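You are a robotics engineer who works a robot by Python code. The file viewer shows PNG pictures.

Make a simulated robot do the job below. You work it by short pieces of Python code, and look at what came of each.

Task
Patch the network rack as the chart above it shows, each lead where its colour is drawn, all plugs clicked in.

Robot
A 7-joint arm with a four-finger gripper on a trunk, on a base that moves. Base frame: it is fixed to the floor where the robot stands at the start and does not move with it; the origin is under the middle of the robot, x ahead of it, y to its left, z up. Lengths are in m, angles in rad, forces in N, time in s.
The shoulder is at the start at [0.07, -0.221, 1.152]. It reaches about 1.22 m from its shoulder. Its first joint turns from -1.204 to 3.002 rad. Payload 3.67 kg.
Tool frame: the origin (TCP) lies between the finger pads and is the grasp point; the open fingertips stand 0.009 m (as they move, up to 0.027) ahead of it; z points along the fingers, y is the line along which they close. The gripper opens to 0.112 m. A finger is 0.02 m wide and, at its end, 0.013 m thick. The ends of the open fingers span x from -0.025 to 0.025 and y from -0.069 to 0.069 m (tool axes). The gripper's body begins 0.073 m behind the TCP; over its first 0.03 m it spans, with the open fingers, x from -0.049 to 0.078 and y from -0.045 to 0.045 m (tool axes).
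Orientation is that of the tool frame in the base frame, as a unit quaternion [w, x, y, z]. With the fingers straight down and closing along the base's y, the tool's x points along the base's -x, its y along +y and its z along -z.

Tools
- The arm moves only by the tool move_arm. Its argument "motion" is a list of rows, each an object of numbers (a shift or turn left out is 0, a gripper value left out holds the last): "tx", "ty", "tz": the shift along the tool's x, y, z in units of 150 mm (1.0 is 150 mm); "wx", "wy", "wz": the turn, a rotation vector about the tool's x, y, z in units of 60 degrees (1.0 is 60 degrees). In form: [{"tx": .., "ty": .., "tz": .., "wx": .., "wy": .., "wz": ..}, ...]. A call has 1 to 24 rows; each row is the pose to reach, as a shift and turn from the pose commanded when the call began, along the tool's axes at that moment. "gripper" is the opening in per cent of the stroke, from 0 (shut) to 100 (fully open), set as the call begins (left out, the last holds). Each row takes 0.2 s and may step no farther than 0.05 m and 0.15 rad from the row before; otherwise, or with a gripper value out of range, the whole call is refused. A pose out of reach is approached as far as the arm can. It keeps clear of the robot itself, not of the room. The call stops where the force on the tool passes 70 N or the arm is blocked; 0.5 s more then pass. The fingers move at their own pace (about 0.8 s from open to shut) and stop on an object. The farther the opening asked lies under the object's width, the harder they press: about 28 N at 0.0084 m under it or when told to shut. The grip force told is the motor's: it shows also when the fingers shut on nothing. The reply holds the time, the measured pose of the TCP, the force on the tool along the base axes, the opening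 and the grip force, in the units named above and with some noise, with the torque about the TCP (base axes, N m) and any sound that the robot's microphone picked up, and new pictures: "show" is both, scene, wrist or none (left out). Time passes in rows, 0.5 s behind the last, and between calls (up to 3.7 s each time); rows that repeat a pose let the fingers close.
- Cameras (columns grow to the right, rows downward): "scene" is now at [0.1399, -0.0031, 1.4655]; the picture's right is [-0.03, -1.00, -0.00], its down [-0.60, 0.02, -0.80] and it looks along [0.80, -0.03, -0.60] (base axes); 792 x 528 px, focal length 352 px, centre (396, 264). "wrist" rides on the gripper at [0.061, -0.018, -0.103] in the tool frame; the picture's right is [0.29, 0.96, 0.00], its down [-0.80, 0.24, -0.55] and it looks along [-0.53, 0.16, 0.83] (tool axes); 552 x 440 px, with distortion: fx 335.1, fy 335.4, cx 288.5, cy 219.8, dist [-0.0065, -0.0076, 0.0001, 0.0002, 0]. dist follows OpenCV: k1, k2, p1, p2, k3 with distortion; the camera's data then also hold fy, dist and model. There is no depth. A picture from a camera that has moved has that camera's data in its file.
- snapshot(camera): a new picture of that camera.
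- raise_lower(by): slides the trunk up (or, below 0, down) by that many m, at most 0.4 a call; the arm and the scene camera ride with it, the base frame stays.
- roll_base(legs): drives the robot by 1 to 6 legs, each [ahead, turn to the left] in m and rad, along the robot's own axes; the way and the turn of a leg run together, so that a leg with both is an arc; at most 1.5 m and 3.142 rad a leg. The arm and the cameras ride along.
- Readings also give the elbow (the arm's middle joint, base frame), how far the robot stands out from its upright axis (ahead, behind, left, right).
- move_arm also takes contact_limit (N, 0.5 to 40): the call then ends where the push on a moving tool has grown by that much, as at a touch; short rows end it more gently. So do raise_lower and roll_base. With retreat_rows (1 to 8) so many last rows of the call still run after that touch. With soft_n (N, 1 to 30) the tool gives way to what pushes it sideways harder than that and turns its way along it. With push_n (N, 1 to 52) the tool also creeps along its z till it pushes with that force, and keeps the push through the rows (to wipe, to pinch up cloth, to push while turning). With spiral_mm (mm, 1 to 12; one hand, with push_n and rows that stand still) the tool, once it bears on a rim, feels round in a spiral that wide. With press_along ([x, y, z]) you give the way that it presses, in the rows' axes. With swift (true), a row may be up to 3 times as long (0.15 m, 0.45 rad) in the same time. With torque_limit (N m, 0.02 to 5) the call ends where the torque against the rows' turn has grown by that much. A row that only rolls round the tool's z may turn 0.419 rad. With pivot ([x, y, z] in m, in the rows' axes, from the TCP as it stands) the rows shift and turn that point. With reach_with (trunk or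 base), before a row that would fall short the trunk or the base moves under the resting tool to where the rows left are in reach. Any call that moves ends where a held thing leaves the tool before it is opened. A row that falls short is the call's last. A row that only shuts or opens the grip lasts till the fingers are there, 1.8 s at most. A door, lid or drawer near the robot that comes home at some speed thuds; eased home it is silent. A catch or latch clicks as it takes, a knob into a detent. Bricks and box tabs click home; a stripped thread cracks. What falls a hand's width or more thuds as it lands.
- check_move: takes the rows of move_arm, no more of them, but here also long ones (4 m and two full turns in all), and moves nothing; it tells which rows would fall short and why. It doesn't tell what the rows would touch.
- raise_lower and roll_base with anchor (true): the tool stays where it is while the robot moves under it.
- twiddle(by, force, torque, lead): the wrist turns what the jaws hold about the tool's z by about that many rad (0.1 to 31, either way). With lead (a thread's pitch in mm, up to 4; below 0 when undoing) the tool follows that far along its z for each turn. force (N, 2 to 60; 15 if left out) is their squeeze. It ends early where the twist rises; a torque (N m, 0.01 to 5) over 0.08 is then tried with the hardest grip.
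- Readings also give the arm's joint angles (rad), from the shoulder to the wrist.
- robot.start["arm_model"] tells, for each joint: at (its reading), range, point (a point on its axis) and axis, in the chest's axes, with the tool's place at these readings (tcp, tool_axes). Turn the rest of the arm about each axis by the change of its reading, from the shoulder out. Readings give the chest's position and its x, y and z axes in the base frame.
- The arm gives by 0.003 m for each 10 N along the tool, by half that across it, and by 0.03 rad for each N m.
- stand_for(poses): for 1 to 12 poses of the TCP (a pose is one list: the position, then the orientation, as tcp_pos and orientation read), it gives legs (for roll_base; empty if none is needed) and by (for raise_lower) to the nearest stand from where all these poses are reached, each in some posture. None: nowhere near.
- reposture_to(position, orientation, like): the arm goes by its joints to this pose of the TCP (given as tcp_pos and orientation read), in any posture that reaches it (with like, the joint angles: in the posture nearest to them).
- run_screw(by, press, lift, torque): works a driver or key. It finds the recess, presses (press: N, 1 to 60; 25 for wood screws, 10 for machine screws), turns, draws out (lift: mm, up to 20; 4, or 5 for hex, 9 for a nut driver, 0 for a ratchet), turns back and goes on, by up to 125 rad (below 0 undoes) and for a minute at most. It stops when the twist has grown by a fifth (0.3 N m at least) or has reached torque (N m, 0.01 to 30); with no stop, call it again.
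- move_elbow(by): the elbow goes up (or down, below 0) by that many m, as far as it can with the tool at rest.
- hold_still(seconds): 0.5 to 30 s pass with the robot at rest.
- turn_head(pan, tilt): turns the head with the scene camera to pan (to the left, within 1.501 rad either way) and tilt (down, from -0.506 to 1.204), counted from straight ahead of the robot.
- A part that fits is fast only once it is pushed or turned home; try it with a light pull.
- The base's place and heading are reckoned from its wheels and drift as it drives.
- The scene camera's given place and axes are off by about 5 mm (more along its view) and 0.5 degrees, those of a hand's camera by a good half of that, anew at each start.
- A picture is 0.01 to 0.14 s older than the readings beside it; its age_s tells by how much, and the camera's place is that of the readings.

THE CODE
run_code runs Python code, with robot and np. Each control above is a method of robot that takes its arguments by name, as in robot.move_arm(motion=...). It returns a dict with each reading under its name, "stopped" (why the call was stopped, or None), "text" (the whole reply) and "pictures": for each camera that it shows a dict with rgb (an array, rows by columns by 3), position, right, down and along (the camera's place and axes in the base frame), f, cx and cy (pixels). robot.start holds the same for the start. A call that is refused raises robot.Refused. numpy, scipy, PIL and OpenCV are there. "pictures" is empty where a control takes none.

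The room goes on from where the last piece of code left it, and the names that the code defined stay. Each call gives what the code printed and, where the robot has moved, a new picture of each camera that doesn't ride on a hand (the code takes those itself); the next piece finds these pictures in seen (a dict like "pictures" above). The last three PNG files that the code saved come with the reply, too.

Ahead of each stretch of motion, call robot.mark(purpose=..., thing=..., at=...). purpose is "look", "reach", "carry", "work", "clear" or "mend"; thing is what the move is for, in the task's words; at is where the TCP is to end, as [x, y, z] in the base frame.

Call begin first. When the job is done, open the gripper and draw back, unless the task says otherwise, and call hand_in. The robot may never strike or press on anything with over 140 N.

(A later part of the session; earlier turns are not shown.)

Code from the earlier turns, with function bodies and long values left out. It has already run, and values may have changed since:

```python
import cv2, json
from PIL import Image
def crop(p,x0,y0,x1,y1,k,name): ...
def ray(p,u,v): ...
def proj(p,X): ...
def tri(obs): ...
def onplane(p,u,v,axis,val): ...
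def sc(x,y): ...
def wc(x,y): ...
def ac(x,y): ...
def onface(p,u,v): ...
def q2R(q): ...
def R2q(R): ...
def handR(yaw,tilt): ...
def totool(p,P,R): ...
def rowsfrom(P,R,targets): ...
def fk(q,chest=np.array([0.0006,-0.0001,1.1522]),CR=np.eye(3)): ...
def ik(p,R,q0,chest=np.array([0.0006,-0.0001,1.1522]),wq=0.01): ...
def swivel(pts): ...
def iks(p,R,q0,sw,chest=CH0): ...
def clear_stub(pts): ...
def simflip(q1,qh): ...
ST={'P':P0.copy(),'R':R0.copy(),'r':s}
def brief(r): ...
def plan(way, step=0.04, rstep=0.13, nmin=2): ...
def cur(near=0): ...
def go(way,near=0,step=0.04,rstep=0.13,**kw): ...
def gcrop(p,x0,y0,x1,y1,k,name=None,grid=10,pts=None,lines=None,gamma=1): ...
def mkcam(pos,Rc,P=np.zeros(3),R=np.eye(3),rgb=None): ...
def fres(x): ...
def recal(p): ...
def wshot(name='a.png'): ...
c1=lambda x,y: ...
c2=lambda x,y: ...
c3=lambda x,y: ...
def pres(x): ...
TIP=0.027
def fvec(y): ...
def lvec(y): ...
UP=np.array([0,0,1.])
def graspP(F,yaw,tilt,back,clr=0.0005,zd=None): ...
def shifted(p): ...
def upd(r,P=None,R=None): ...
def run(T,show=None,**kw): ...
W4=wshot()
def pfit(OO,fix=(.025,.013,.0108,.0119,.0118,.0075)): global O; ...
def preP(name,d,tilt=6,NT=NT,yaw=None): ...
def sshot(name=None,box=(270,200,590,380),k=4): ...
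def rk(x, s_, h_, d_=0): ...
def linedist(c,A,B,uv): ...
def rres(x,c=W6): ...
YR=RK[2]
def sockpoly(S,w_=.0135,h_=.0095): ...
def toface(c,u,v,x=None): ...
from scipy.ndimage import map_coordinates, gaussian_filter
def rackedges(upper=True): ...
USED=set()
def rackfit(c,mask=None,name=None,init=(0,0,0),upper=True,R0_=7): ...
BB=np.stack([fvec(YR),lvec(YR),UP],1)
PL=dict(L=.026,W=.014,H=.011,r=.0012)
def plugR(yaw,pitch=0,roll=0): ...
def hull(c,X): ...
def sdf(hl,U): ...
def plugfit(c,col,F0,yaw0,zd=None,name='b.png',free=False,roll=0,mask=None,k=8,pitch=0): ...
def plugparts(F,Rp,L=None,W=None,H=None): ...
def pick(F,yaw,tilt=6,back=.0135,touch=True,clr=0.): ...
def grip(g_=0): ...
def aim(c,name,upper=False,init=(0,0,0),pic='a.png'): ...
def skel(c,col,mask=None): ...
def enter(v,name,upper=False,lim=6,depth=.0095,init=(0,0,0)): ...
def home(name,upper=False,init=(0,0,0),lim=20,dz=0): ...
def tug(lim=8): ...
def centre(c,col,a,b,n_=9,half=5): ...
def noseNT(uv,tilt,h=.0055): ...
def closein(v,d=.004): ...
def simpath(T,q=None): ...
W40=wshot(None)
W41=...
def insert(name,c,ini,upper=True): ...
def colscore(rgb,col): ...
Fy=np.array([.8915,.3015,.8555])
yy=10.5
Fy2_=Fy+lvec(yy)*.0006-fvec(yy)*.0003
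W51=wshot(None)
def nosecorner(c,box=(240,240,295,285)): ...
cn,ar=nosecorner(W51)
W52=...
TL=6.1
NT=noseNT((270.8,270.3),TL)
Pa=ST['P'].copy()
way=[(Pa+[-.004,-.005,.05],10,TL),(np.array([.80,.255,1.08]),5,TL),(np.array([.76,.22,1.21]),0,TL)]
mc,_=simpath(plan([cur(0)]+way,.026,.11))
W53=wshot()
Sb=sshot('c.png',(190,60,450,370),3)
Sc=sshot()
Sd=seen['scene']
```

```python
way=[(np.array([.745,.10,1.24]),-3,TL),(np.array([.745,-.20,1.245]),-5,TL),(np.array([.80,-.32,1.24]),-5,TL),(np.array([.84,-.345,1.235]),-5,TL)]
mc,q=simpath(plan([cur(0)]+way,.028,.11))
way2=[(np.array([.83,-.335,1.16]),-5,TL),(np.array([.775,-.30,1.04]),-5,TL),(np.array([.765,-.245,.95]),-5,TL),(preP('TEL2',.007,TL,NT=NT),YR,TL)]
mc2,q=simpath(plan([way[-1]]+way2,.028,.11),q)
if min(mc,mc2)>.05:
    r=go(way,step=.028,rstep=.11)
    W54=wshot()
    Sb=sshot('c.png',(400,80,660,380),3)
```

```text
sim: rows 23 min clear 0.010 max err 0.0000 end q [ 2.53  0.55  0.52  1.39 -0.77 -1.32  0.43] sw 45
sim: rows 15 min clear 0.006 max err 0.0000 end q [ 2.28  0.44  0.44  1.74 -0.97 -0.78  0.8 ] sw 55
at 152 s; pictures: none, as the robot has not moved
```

```python
def test(yw,q0=None,xl=.82,yl=-.38):
    way=[(np.array([.745,.10,1.24]),-3,TL),(np.array([.74,-.18,1.245]),yw*.45,TL),(np.array([.77,-.32,1.24]),yw*.9,TL),(np.array([xl,yl,1.235]),yw,TL)]
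    mc,q=simpath(plan([cur(0)]+way,.028,.11),q0)
    b=-fvec(yw)
    way2=[(np.array([xl,yl,1.16])+b*.01,yw,TL),(np.array([xl,yl,1.04])+b*.07,yw*.9,TL),(np.array([.765,-.27,.95]),-15,TL),(preP('TEL2',.007,TL,NT=NT),YR,TL)]
    mc2,q=simpath(plan([way[-1]]+way2,.028,.11),q)
for yw in (-30,-50): print(yw);test(yw)
qn=np.array(ST['r']['joint angles'])
for sw in (78,88):
    q0,e_=iks(ST['P'],ST['R'],qn,sw);print('sw',sw,np.round(q0,2),e_,fk(q0)[2][3]-fk(qn)[2][3])
    for yw in (-5,-30): test(yw,q0,xl=.83,yl=-.36)
```

```text
-30
sim: rows 24 min clear 0.021 max err 0.0000 end q [ 2.6   0.52  0.39  1.43 -0.73 -1.29  0.8 ] sw 50
sim: rows 16 min clear 0.014 max err 0.0000 end q [ 2.28  0.44  0.44  1.74 -0.97 -0.78  0.8 ] sw 55
-50
sim: rows 24 min clear 0.039 max err 0.0000 end q [ 2.62  0.45  0.3   1.41 -0.65 -1.28  1.1 ] sw 57
sim: rows 16 min clear 0.034 max err 0.0000 end q [ 2.29  0.43  0.43  1.74 -0.95 -0.77  0.79] sw 56
sw 78 [ 2.53 -0.23  0.65  1.27 -0.28 -1.18  0.74] 4.6282315905318354e-07 [-0.0409  0.0499  0.0204]
sim: rows 24 min clear 0.047 max err 0.0000 end q [ 2.62  0.42  0.27  1.41 -0.55 -1.21  0.28] sw 59
sim: rows 16 min clear 0.038 max err 0.0000 end q [ 2.35  0.26  0.25  1.74 -0.64 -0.63  0.59] sw 70
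sim: rows 24 min clear 0.079 max err 0.0000 end q [ 2.64  0.32  0.16  1.41 -0.44 -1.19  0.65] sw 68
sim: rows 15 min clear 0.076 max err 0.0000 end q [ 2.35  0.26  0.24  1.74 -0.64 -0.63  0.58] sw 70
sw 88 [ 2.59 -0.31  0.52  1.27 -0.1  -1.16  0.62] 8.006505170943257e-07 [-0.0678  0.0872  0.0258]
sim: rows 24 min clear 0.080 max err 0.0000 end q [ 2.64  0.32  0.12  1.41 -0.37 -1.16  0.16] sw 69
sim: rows 16 min clear 0.072 max err 0.0000 end q [ 2.37  0.15  0.14  1.74 -0.4  -0.57  0.4 ] sw 78
sim: rows 24 min clear 0.116 max err 0.0000 end q [ 2.65  0.21  0.01  1.41 -0.26 -1.14  0.52] sw 78
sim: rows 15 min clear 0.114 max err 0.0000 end q [ 2.37  0.15  0.14  1.74 -0.41 -0.57  0.41] sw 78
at 152 s; pictures: none, as the robot has not moved
```

```python
tgt=np.array([.735,-.25,1.25]);Rt=handR(-18,TL)
qt,e_=iks(tgt,Rt,np.array([2.7,.1,.1,1.6,-.2,-1.1,.5]),84);print(qt,e_)
for t in np.linspace(0,1,9):
    a,b,pts_=fk(qn+(qt-qn)*t,np.array(ST['r']['chest position']));f=-b[:,0]
    print(a,'yaw %.0f tilt %.0f roll %.0f'%(np.degrees(np.arctan2(f[1],f[0])),np.degrees(np.arcsin(f[2])),np.degrees(np.arcsin(b[2,1]))),'clear %.3f'%clear_stub(pts_))
yw=-30;xl,yl=.825,-.365;b=-fvec(yw)
way=[(np.array([.775,-.33,1.245]),-27,TL),(np.array([xl,yl,1.225]),yw,TL)]
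mc,q=simpath(plan([(tgt,-18,TL)]+way,.028,.11),qt)
way2=[(np.array([xl,yl,1.16])+b*.01,yw,TL),(np.array([xl,yl,1.04])+b*.07,yw*.9,TL),(np.array([.765,-.27,.95]),-15,TL),(preP('TEL2',.007,TL,NT=NT),YR,TL)]
mc2,q=simpath(plan([way[-1]]+way2,.028,.11),q)
```

```text
[ 2.836   0.0856  0.041   1.6958 -0.1476 -1.0459  0.3908] 3.3692990289513553e-07
[0.7614 0.2209 1.2113] yaw 0 tilt 6 roll -0 clear 0.334
[0.7733 0.1666 1.2118] yaw -1 tilt 6 roll -2 clear 0.324
[0.7819 0.1093 1.2145] yaw -2 tilt 6 roll -3 clear 0.316
[0.7865 0.0498 1.219 ] yaw -4 tilt 6 roll -4 clear 0.309
[ 0.7864 -0.011   1.2248] yaw -6 tilt 6 roll -4 clear 0.304
[ 0.7813 -0.0722  1.2312] yaw -9 tilt 6 roll -4 clear 0.291
[ 0.771  -0.133   1.2374] yaw -12 tilt 6 roll -3 clear 0.267
[ 0.7555 -0.1925  1.2427] yaw -15 tilt 6 roll -2 clear 0.243
[ 0.735  -0.2498  1.2466] yaw -18 tilt 6 roll -0 clear 0.208
sim: rows 7 min clear 0.127 max err 0.0000 end q [ 2.65  0.15 -0.08  1.43 -0.15 -1.11  0.44] sw 84
sim: rows 15 min clear 0.128 max err 0.0000 end q [ 2.38  0.1   0.09  1.74 -0.27 -0.55  0.3 ] sw 82
at 152 s; pictures: none, as the robot has not moved
```

```python
r=go([(np.array([.725,.12,1.255]),-3,TL)],step=.028)
qn=np.array(r['joint angles'])
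tgt=np.array([.73,-.25,1.255])
qt,e_=iks(tgt,Rt,qt,83,np.array(r['chest position']))
X=np.array([fk(qn+(qt-qn)*t,np.array(r['chest position']))[0] for t in np.linspace(0,1,9)]);print(qt,e_,X.max(0),X.min(0))
assert X[:,0].max()<.76 and e_<1e-3
r=robot.reposture_to(position=tgt.tolist(),orientation=R2q(Rt),like=qt.tolist());upd(r);brief(r)
W54=wshot()
Sb=sshot('c.png',(380,80,660,400),3)
```

```text
t 153.3 stop None tcp [0.7237, 0.1198, 1.2538] yaw -3.0 tilt 6.2 F [-1.2, 0.0, 0.2] T [-0.01, 0.03, -0.03] open 0.0143 grip 27.8
   q [ 2.564  0.052  0.817  1.484 -0.55  -1.23   0.923] elbow [0.3741, -0.2229, 1.5713] sw 62 clear 0.270 chest [-0.0004, -0.0006, 1.1504] {"joints allow a turn about the tool's z of": [1.92, -4.363]}
[ 2.8471  0.0977  0.0535  1.6974 -0.1648 -1.0581  0.4059] 4.46000051504778e-08 [0.7497 0.1187 1.2557] [ 0.7236 -0.25    1.2412]
t 155.7 stop None tcp [0.7302, -0.2495, 1.2554] yaw -18.0 tilt 6.0 F [0.1, 0.0, 0.6] T [-0.03, -0.02, 0.0] open 0.0143 grip 27.9
   q [ 2.848  0.094  0.049  1.696 -0.159 -1.061  0.398] elbow [0.254, -0.2706, 1.6367] sw 83 clear 0.205 chest [-0.0005, -0.0008, 1.1509] {}
at 156 s; pictures: scene, a.png, c.png
```

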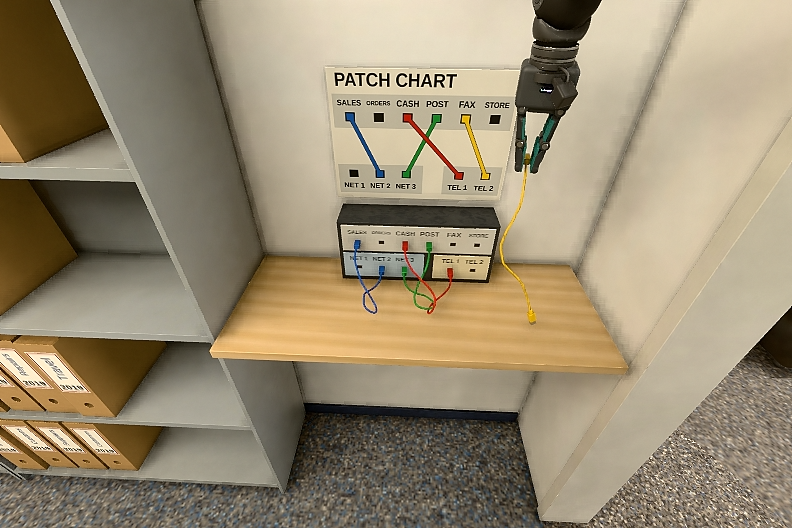

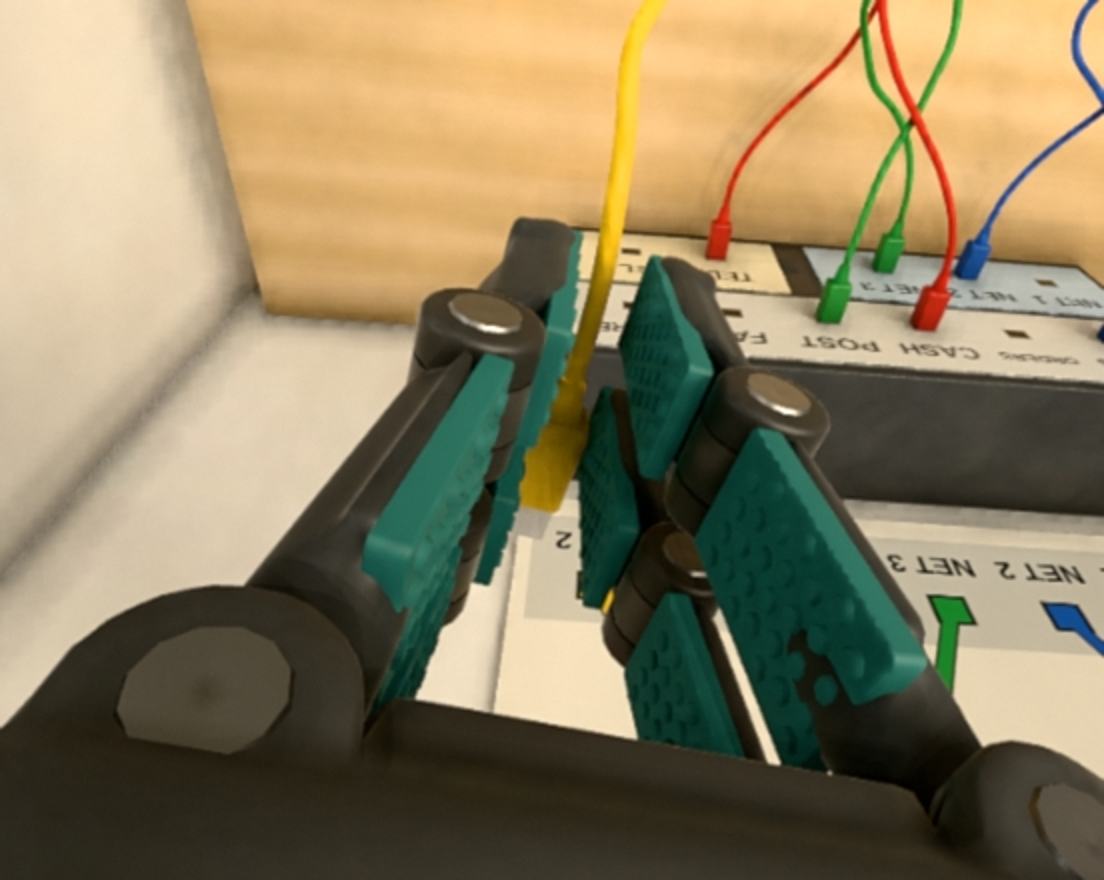

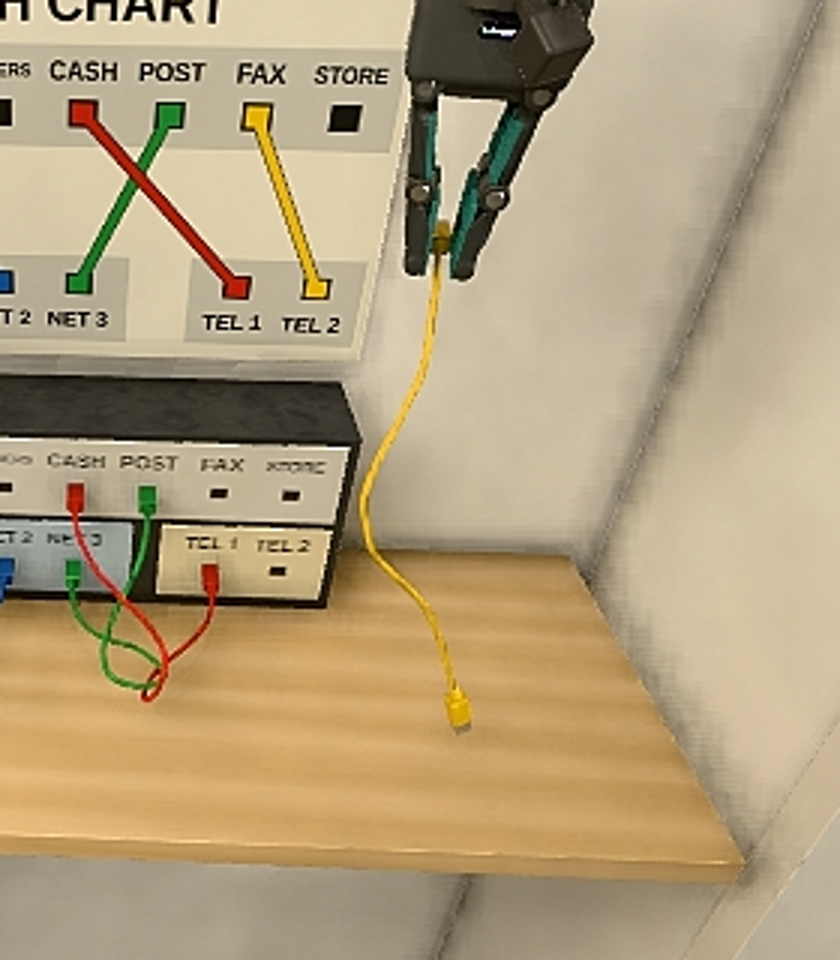

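```python
way=[(np.array([.785,-.325,1.245]),-26,TL),(np.array([.828,-.365,1.225]),-30,TL),(np.array([.826,-.364,1.165]),-30,TL)]
mc,q=simpath(plan([cur(0)]+way,.016,.08));assert mc>.06
r=go(way,step=.016,rstep=.08)
W55=wshot()
Sb=sshot('c.png',(440,110,660,380),4)
```

```text
sim: rows 15 min clear 0.127 max err 0.0000 end q [ 2.6   0.16 -0.07  1.49 -0.17 -1.    0.46] sw 84
t 164.3 stop None tcp [0.8273, -0.3633, 1.1656] yaw -30.1 tilt 6.3 F [1.0, -1.1, -0.2] T [-0.03, 0.01, -0.03] open 0.0143 grip 27.8
   q [ 2.604  0.155 -0.079  1.497 -0.148 -0.991  0.445] elbow [0.3641, -0.3028, 1.5743] sw 84 clear 0.127 chest [-0.0005, -0.001, 1.1509] {"joints allow a turn about the tool's z of": [2.618, -4.014]}
at 165 s; pictures: scene, a.png, c.png
```

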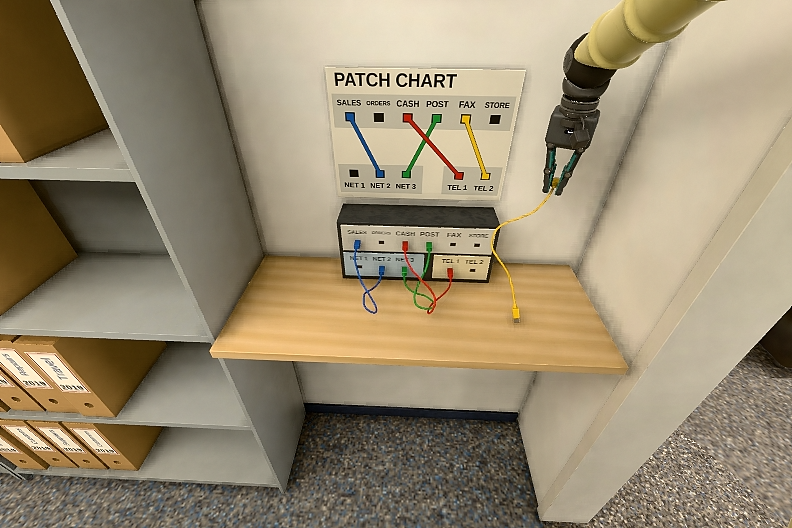

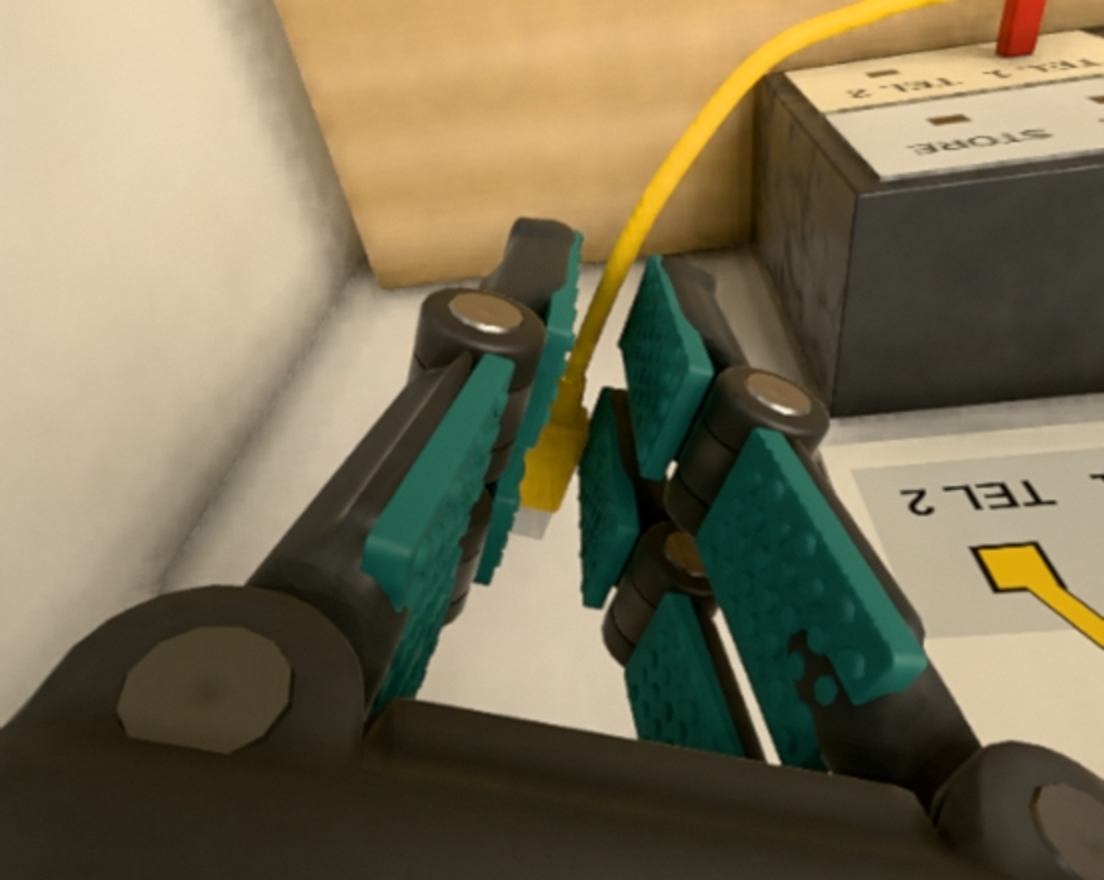

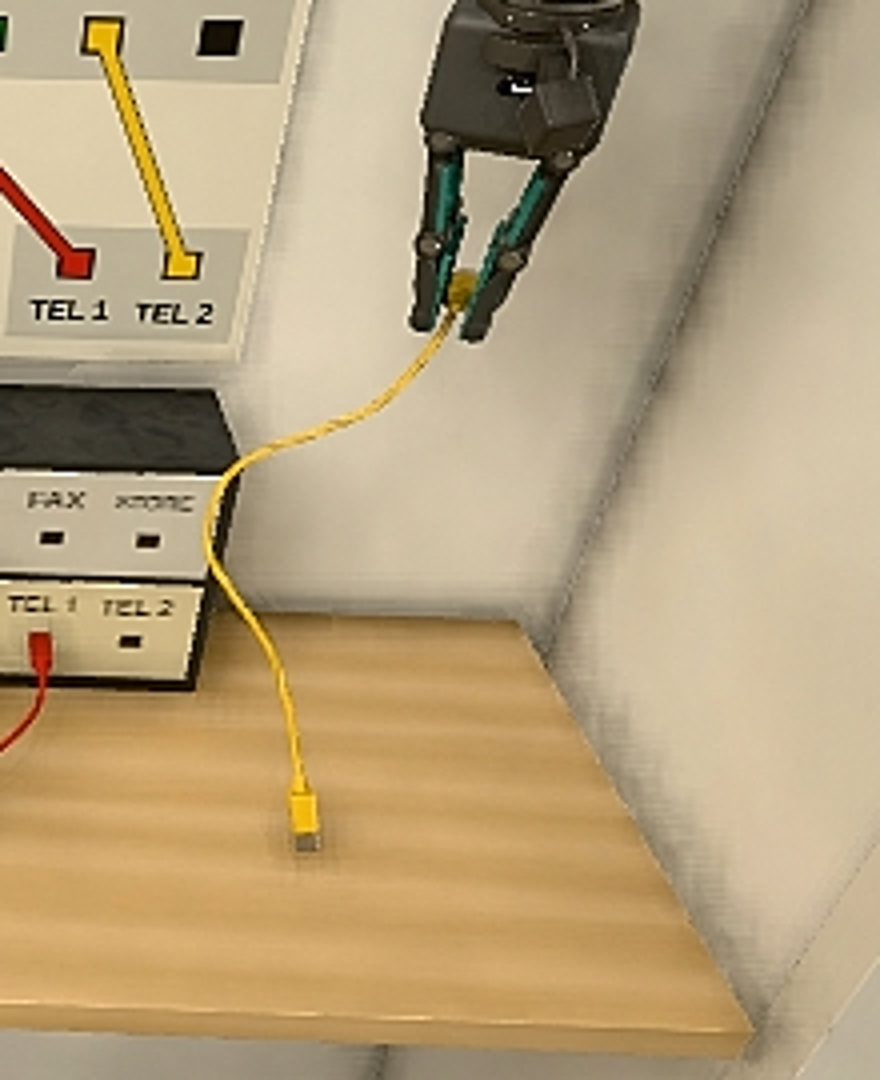

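```python
way=[(np.array([.81,-.355,1.06]),-27,TL),(np.array([.775,-.325,.965]),-15,TL)]
mc,q=simpath(plan([cur(0)]+way,.02,.08));assert mc>.06
r=go(way,step=.02,rstep=.08)
W56=wshot()
Sb=sshot('c.png',(400,200,620,380),5)
```

```text
sim: rows 12 min clear 0.126 max err 0.0000 end q [ 2.47  0.18 -0.03  1.77 -0.25 -0.6   0.32] sw 83
t 167.6 stop None tcp [0.7738, -0.3255, 0.9647] yaw -14.9 tilt 5.9 F [0.2, -0.8, -0.2] T [0.0, 0.01, 0.03] open 0.0143 grip 28.2
   q [ 2.475  0.178 -0.031  1.772 -0.248 -0.602  0.318] elbow [0.4145, -0.3126, 1.5268] sw 83 clear 0.129 chest [-0.0006, -0.001, 1.15] {"joints allow a turn about the tool's z of": [2.793, -4.014]}
at 168 s; pictures: scene, a.png, c.png
```

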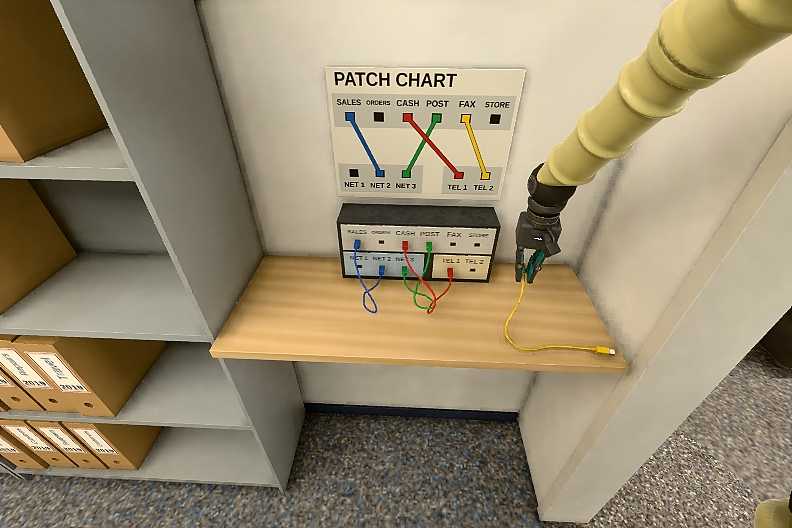

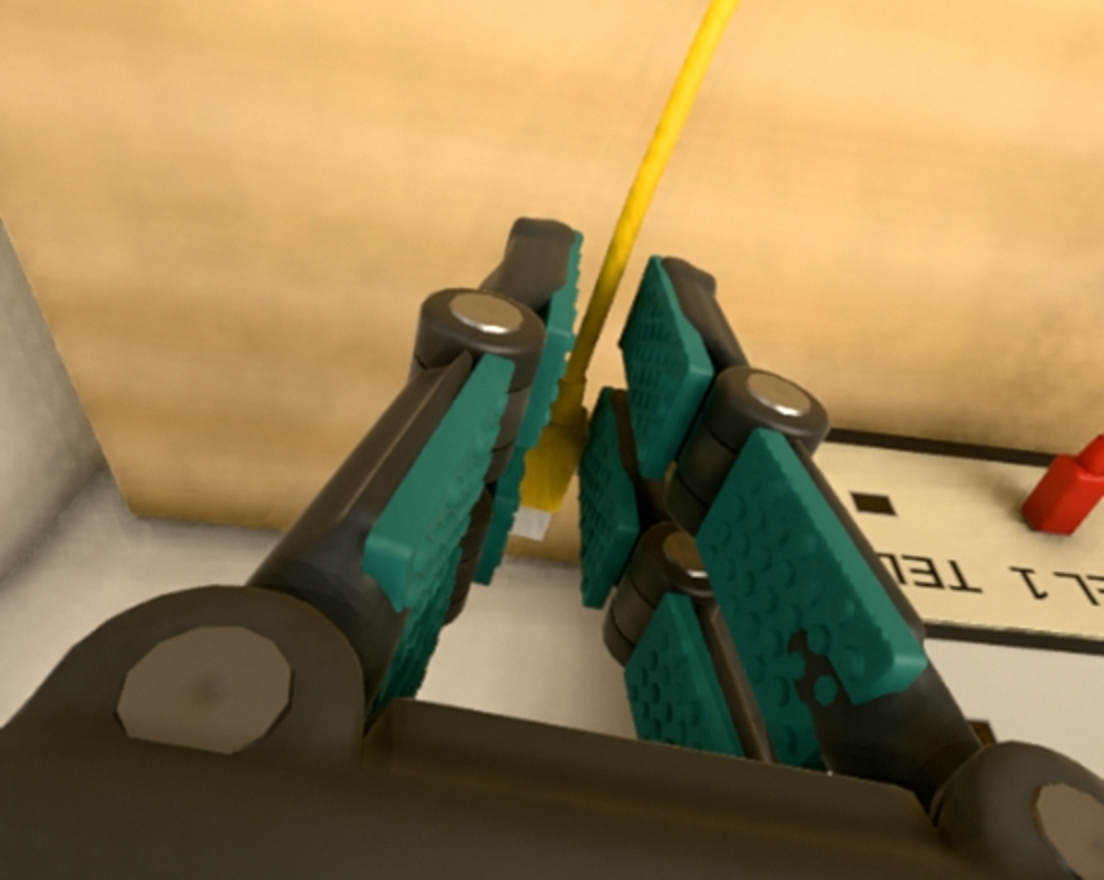

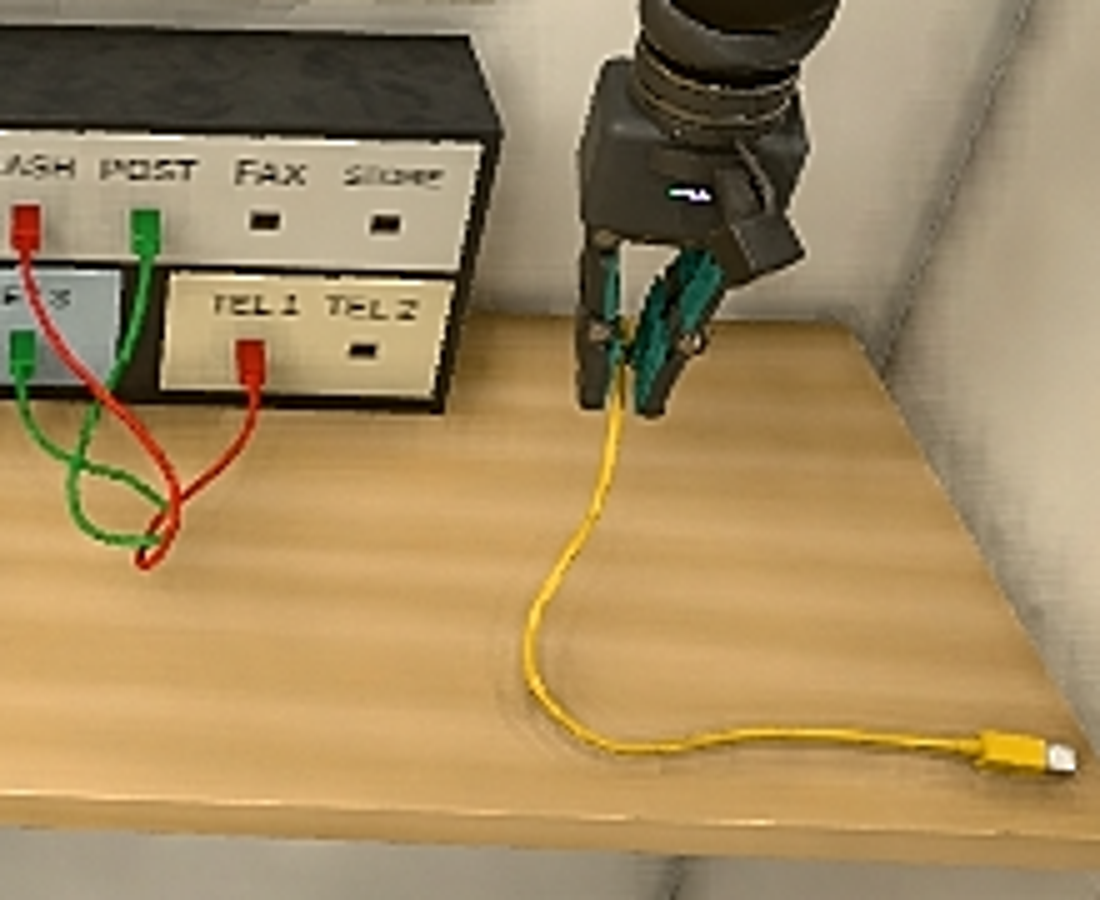

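```python
Pp=preP('TEL2',.006,TL,NT=NT)+BB@[.001,.0005,0];print(Pp)
way=[(np.array([.776,-.25,.955]),-9,TL),(np.array([.776,-.205,.938]),-5,TL),(Pp+BB@[-.012,.001,.002],YR,TL),(Pp,YR,TL)]
mc,q=simpath(plan([cur(0)]+way,.016,.08));assert mc>.06
r=go(way,step=.016,rstep=.08)
ini=(-.0005,.0015,0)
W57=wshot(None);v=aim(W57,'TEL2',upper=True,init=ini)
Image.fromarray(np.concatenate([gcrop(c_,240,215,305,300,9,None,10,gamma=.6) for c_ in (W52,W57)],1)).save('b.png')
Sb=sshot('c.png',(400,200,640,380),4)
```

```text
[ 0.7969 -0.2235  0.9177]
sim: rows 12 min clear 0.133 max err 0.0000 end q [ 2.37  0.09  0.09  1.73 -0.26 -0.55  0.29] sw 83
t 170.8 stop None tcp [0.7959, -0.2243, 0.9165] yaw -4.8 tilt 6.2 F [0.7, 1.0, -0.5] T [-0.03, -0.04, -0.01] open 0.0143 grip 27.7
   q [ 2.374  0.094  0.086  1.738 -0.257 -0.546  0.288] elbow [0.4568, -0.2656, 1.4984] sw 83 clear 0.190 chest [-0.0007, -0.0009, 1.1506] {"joints allow a turn about the tool's z of": [2.443, -3.84]}
rack shift (in,left,up) mm [ 0.68  1.77 -1.32] sd [0.31 0.14 0.29] rot deg [-0.01  0.    0.02] n 69 rms 0.43
 socket - nose (in,left,up) mm [ 8.53  0.98 -0.2 ]
at 171 s; pictures: scene, a.png, b.png, c.png
```

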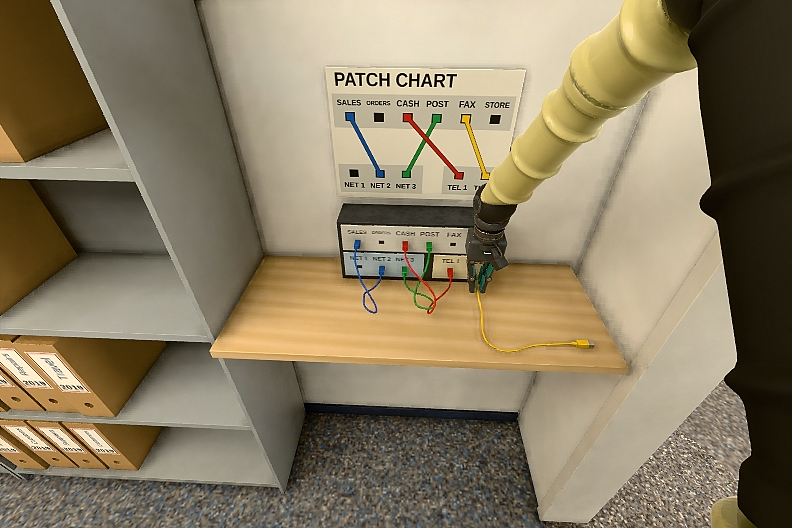

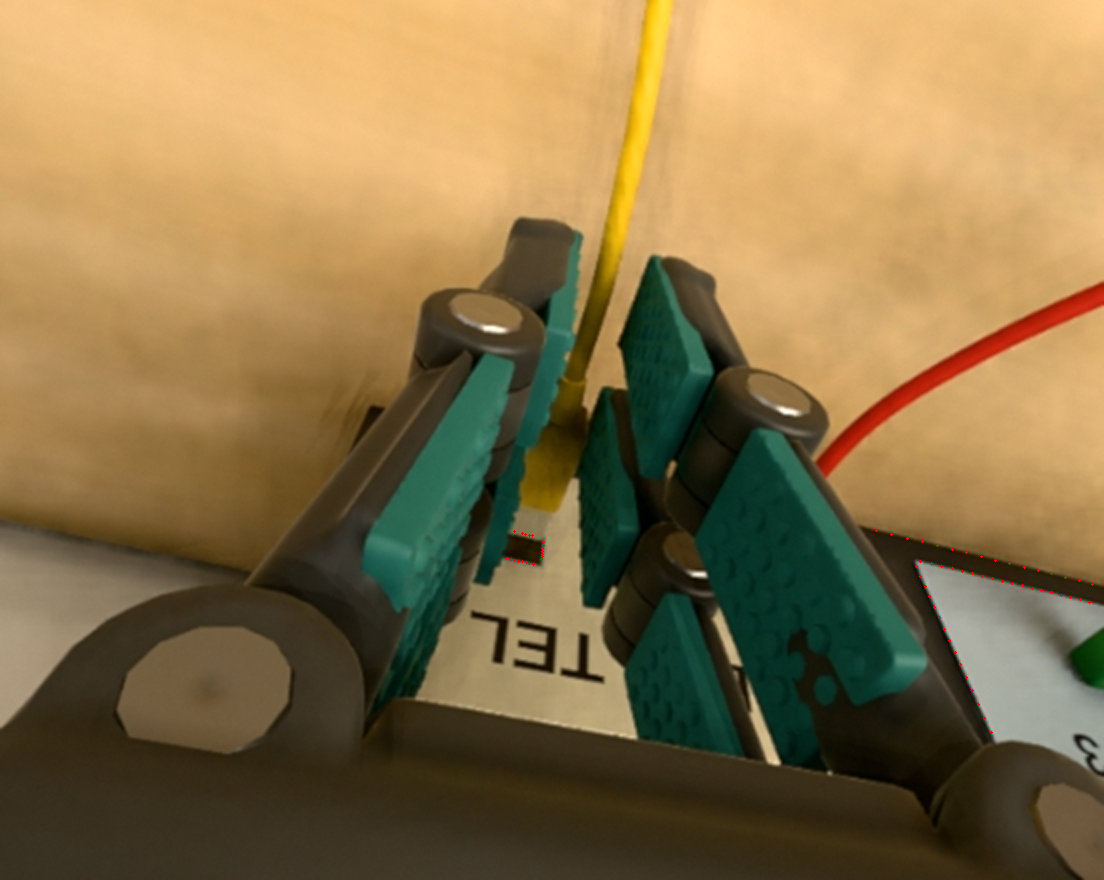

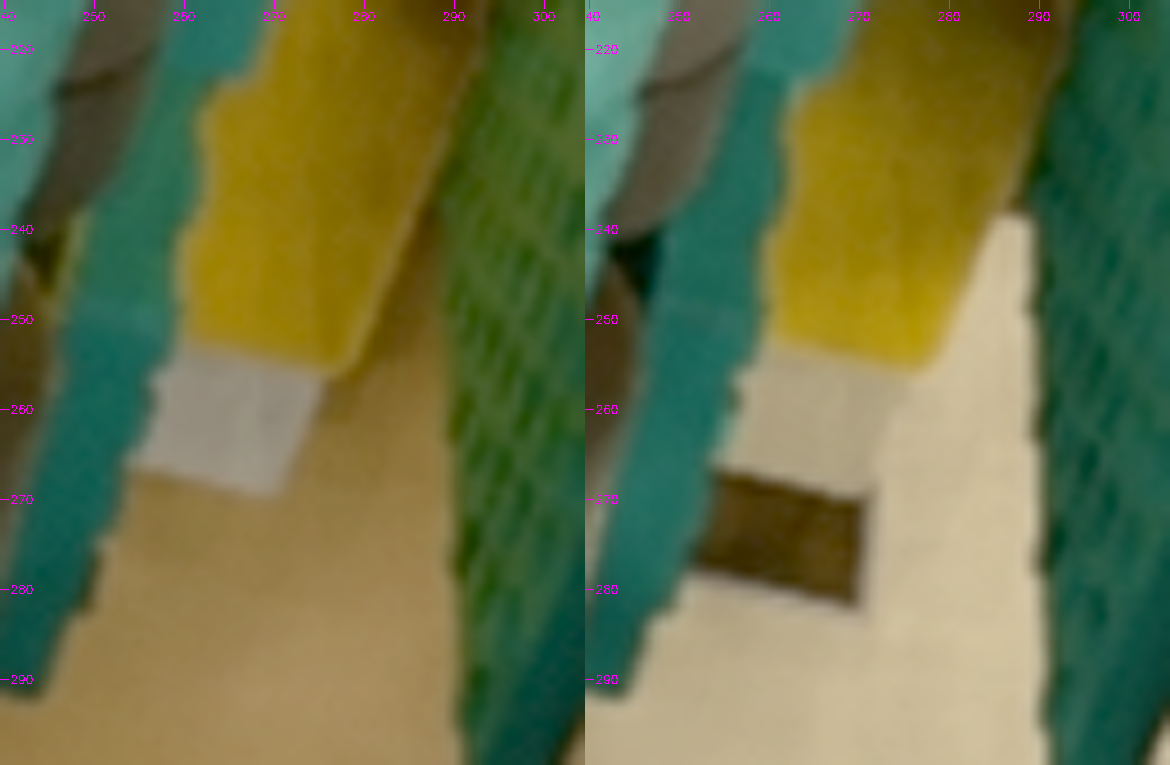

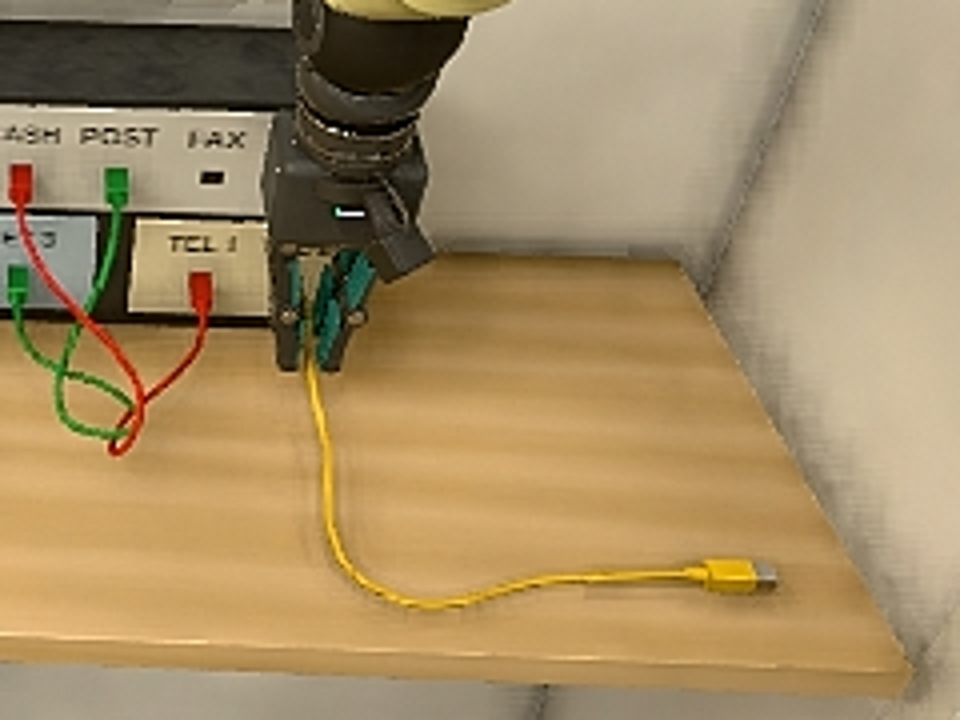

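```python
import inspect
robot.mark(purpose='work',thing='yellow lead into TEL 2',at=[float(x) for x in preP('TEL2',-.012,TL,NT=NT)])
ok=insert('TEL2',W57,ini);print(ok)
```

```text
rack shift (in,left,up) mm [ 0.68  1.77 -1.32] sd [0.31 0.14 0.29] rot deg [-0.01  0.    0.02] n 69 rms 0.43
 socket - nose (in,left,up) mm [ 8.53  0.98 -0.2 ]
t 171.6 stop None tcp [0.8004, -0.2234, 0.9181] yaw -4.8 tilt 6.2 F [-0.9, 0.1, 0.1] T [-0.01, 0.0, -0.01] open 0.0143 grip 27.5
   q [ 2.368  0.093  0.087  1.724 -0.257 -0.553  0.286] elbow [0.4577, -0.2683, 1.4958] sw 83 clear 0.190 chest [-0.0003, -0.001, 1.1506] {"joints allow a turn about the tool's z of": [2.443, -3.84]}
rack shift (in,left,up) mm [ 0.38  2.21 -0.2 ] sd [0.33 0.2  0.31] rot deg [-0.02  0.01  0.02] n 59 rms 0.12
 socket - nose (in,left,up) mm [ 3.83  0.19 -0.69]
t 173.7 stop stopped in row 8: the force on the tool changed by as much as was asked; the commanded pose now lies on the row's line, as far along as the tool got tcp [0.8098, -0.2242, 0.9159] yaw -4.8 tilt 6.1 F [-1.1, 0.4, -0.6] T [-0.04, 0.0, -0.02] open 0.0143 grip 27.2
   q [ 2.356  0.093  0.089  1.698 -0.253 -0.567  0.283] elbow [0.4613, -0.267, 1.4894] sw 83 clear 0.190 chest [-0.0004, -0.0009, 1.1506] {"joints allow a turn about the tool's z of": [2.443, -3.84], 'stopped in row 8': "the force on the tool changed by as much as was asked; the commanded pose now lies on the row's line, as far along as the tool got"}
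rack shift (in,left,up) mm [-1.05 -0.08 -0.3 ] sd [1.24 1.56 1.6 ] rot deg [0.   0.01 0.01] n 50 rms 0.10
 socket - nose (in,left,up) mm [-6.98 -2.17  1.53]
t 176.3 stop stopped in row 10: the force on the tool changed by as much as was asked; the commanded pose now lies on the row's line, as far along as the tool got tcp [0.8158, -0.2249, 0.917] yaw -4.7 tilt 6.0 F [-2.5, -0.4, 2.6] T [-0.02, -0.02, -0.03] open 0.0143 grip 27.6
   q [ 2.346  0.096  0.091  1.676 -0.251 -0.585  0.274] elbow [0.4662, -0.2693, 1.4855] sw 82 clear 0.188 chest [-0.0007, -0.0009, 1.1506] {"joints allow a turn about the tool's z of": [2.443, -3.84], 'heard': 'snap', 'stopped in row 10': "the force on the tool changed by as much as was asked; the commanded pose now lies on the row's line, as far along as the tool got"}
rack shift (in,left,up) mm [ 2.01  4.91 -4.16] sd [1.6  2.05 2.17] rot deg [ 0.01  0.01 -0.01] n 60 rms 0.17
 socket - nose (in,left,up) mm [-9.91  2.9  -3.32]
t 178.0 stop stopped in row 6: the force on the tool changed by as much as was asked; the commanded pose now lies on the row's line, as far along as the tool got tcp [0.8156, -0.2249, 0.9169] yaw -4.6 tilt 6.2 F [-0.8, -0.1, -2.1] T [0.04, 0.07, 0.05] open 0.0143 grip 27.5
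   q [ 2.347  0.096  0.091  1.679 -0.251 -0.579  0.276] elbow [0.4666, -0.2696, 1.4879] sw 82 clear 0.188 chest [-0.0004, -0.0009, 1.1506] {"joints allow a turn about the tool's z of": [2.443, -3.84], 'stopped in row 6': "the force on the tool changed by as much as was asked; the commanded pose now lies on the row's line, as far along as the tool got"}
tug moved [-0.2 -0.  -0.1] held
True
at 178 s; pictures: scene, a.png, b.png
```

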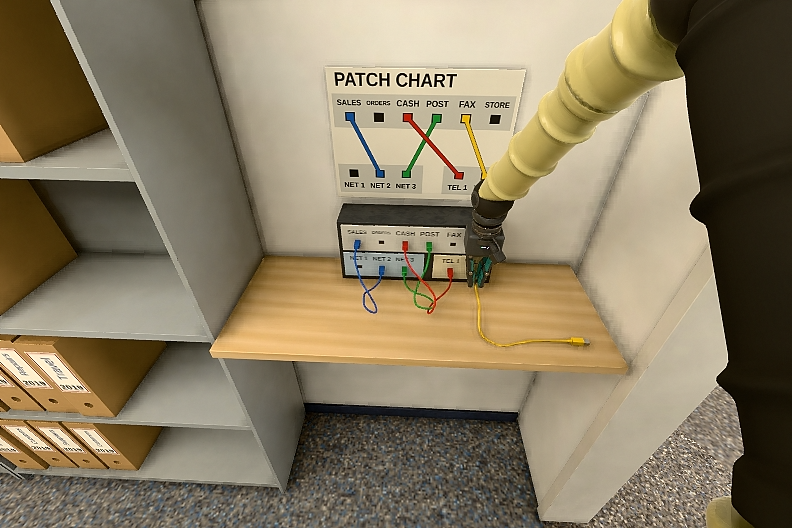

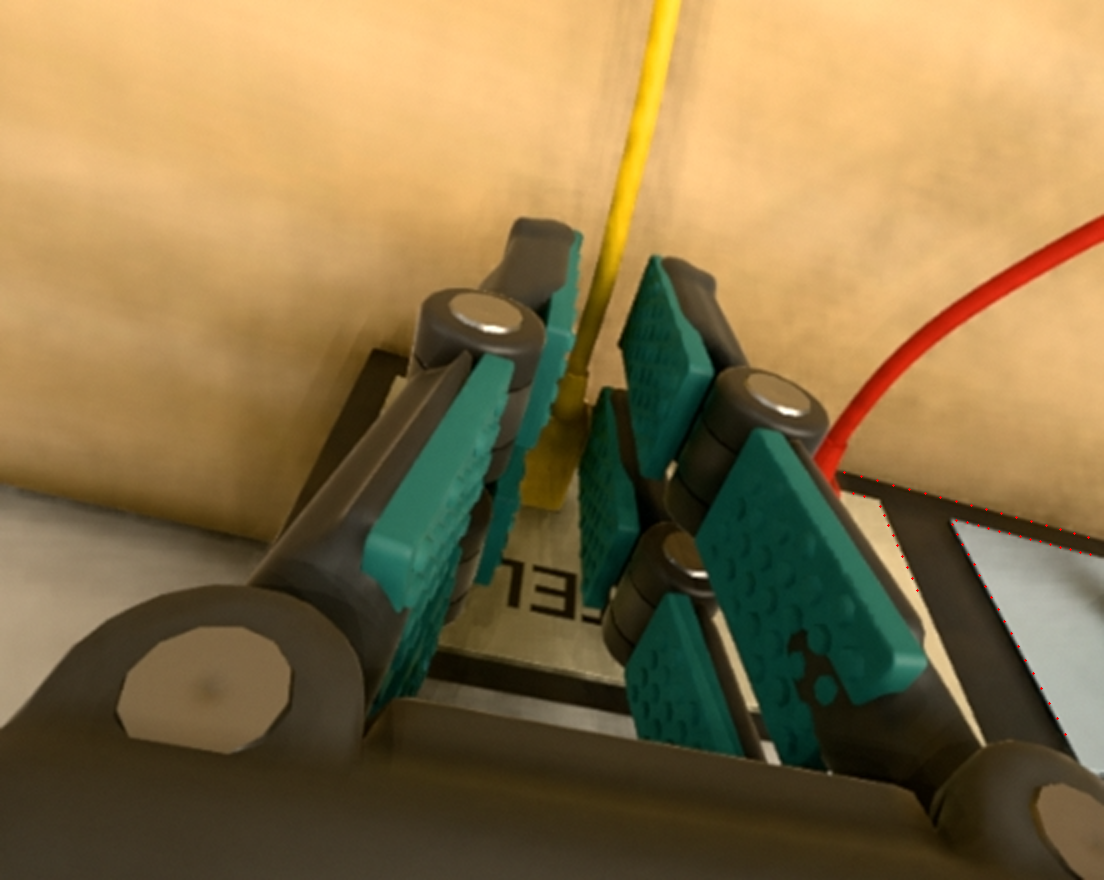

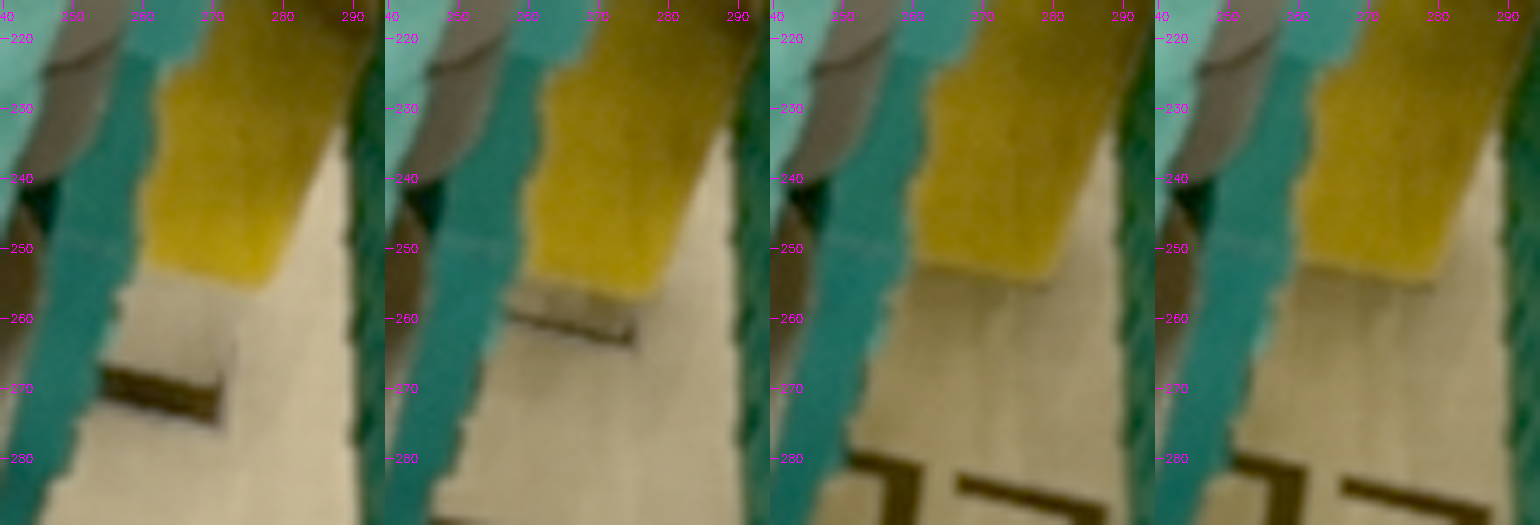

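```python
USED.add('TEL2')
s=sshot()
gcrop(s,545,322,605,362,20,'a.png',5)
gcrop(s,450,240,650,390,6,'b.png',20)
print(PL,TIP)
```

```text
{'L': 0.025, 'W': 0.014, 'H': 0.011, 'r': 0.0012} 0.027
at 178 s; pictures: a.png, b.png
```

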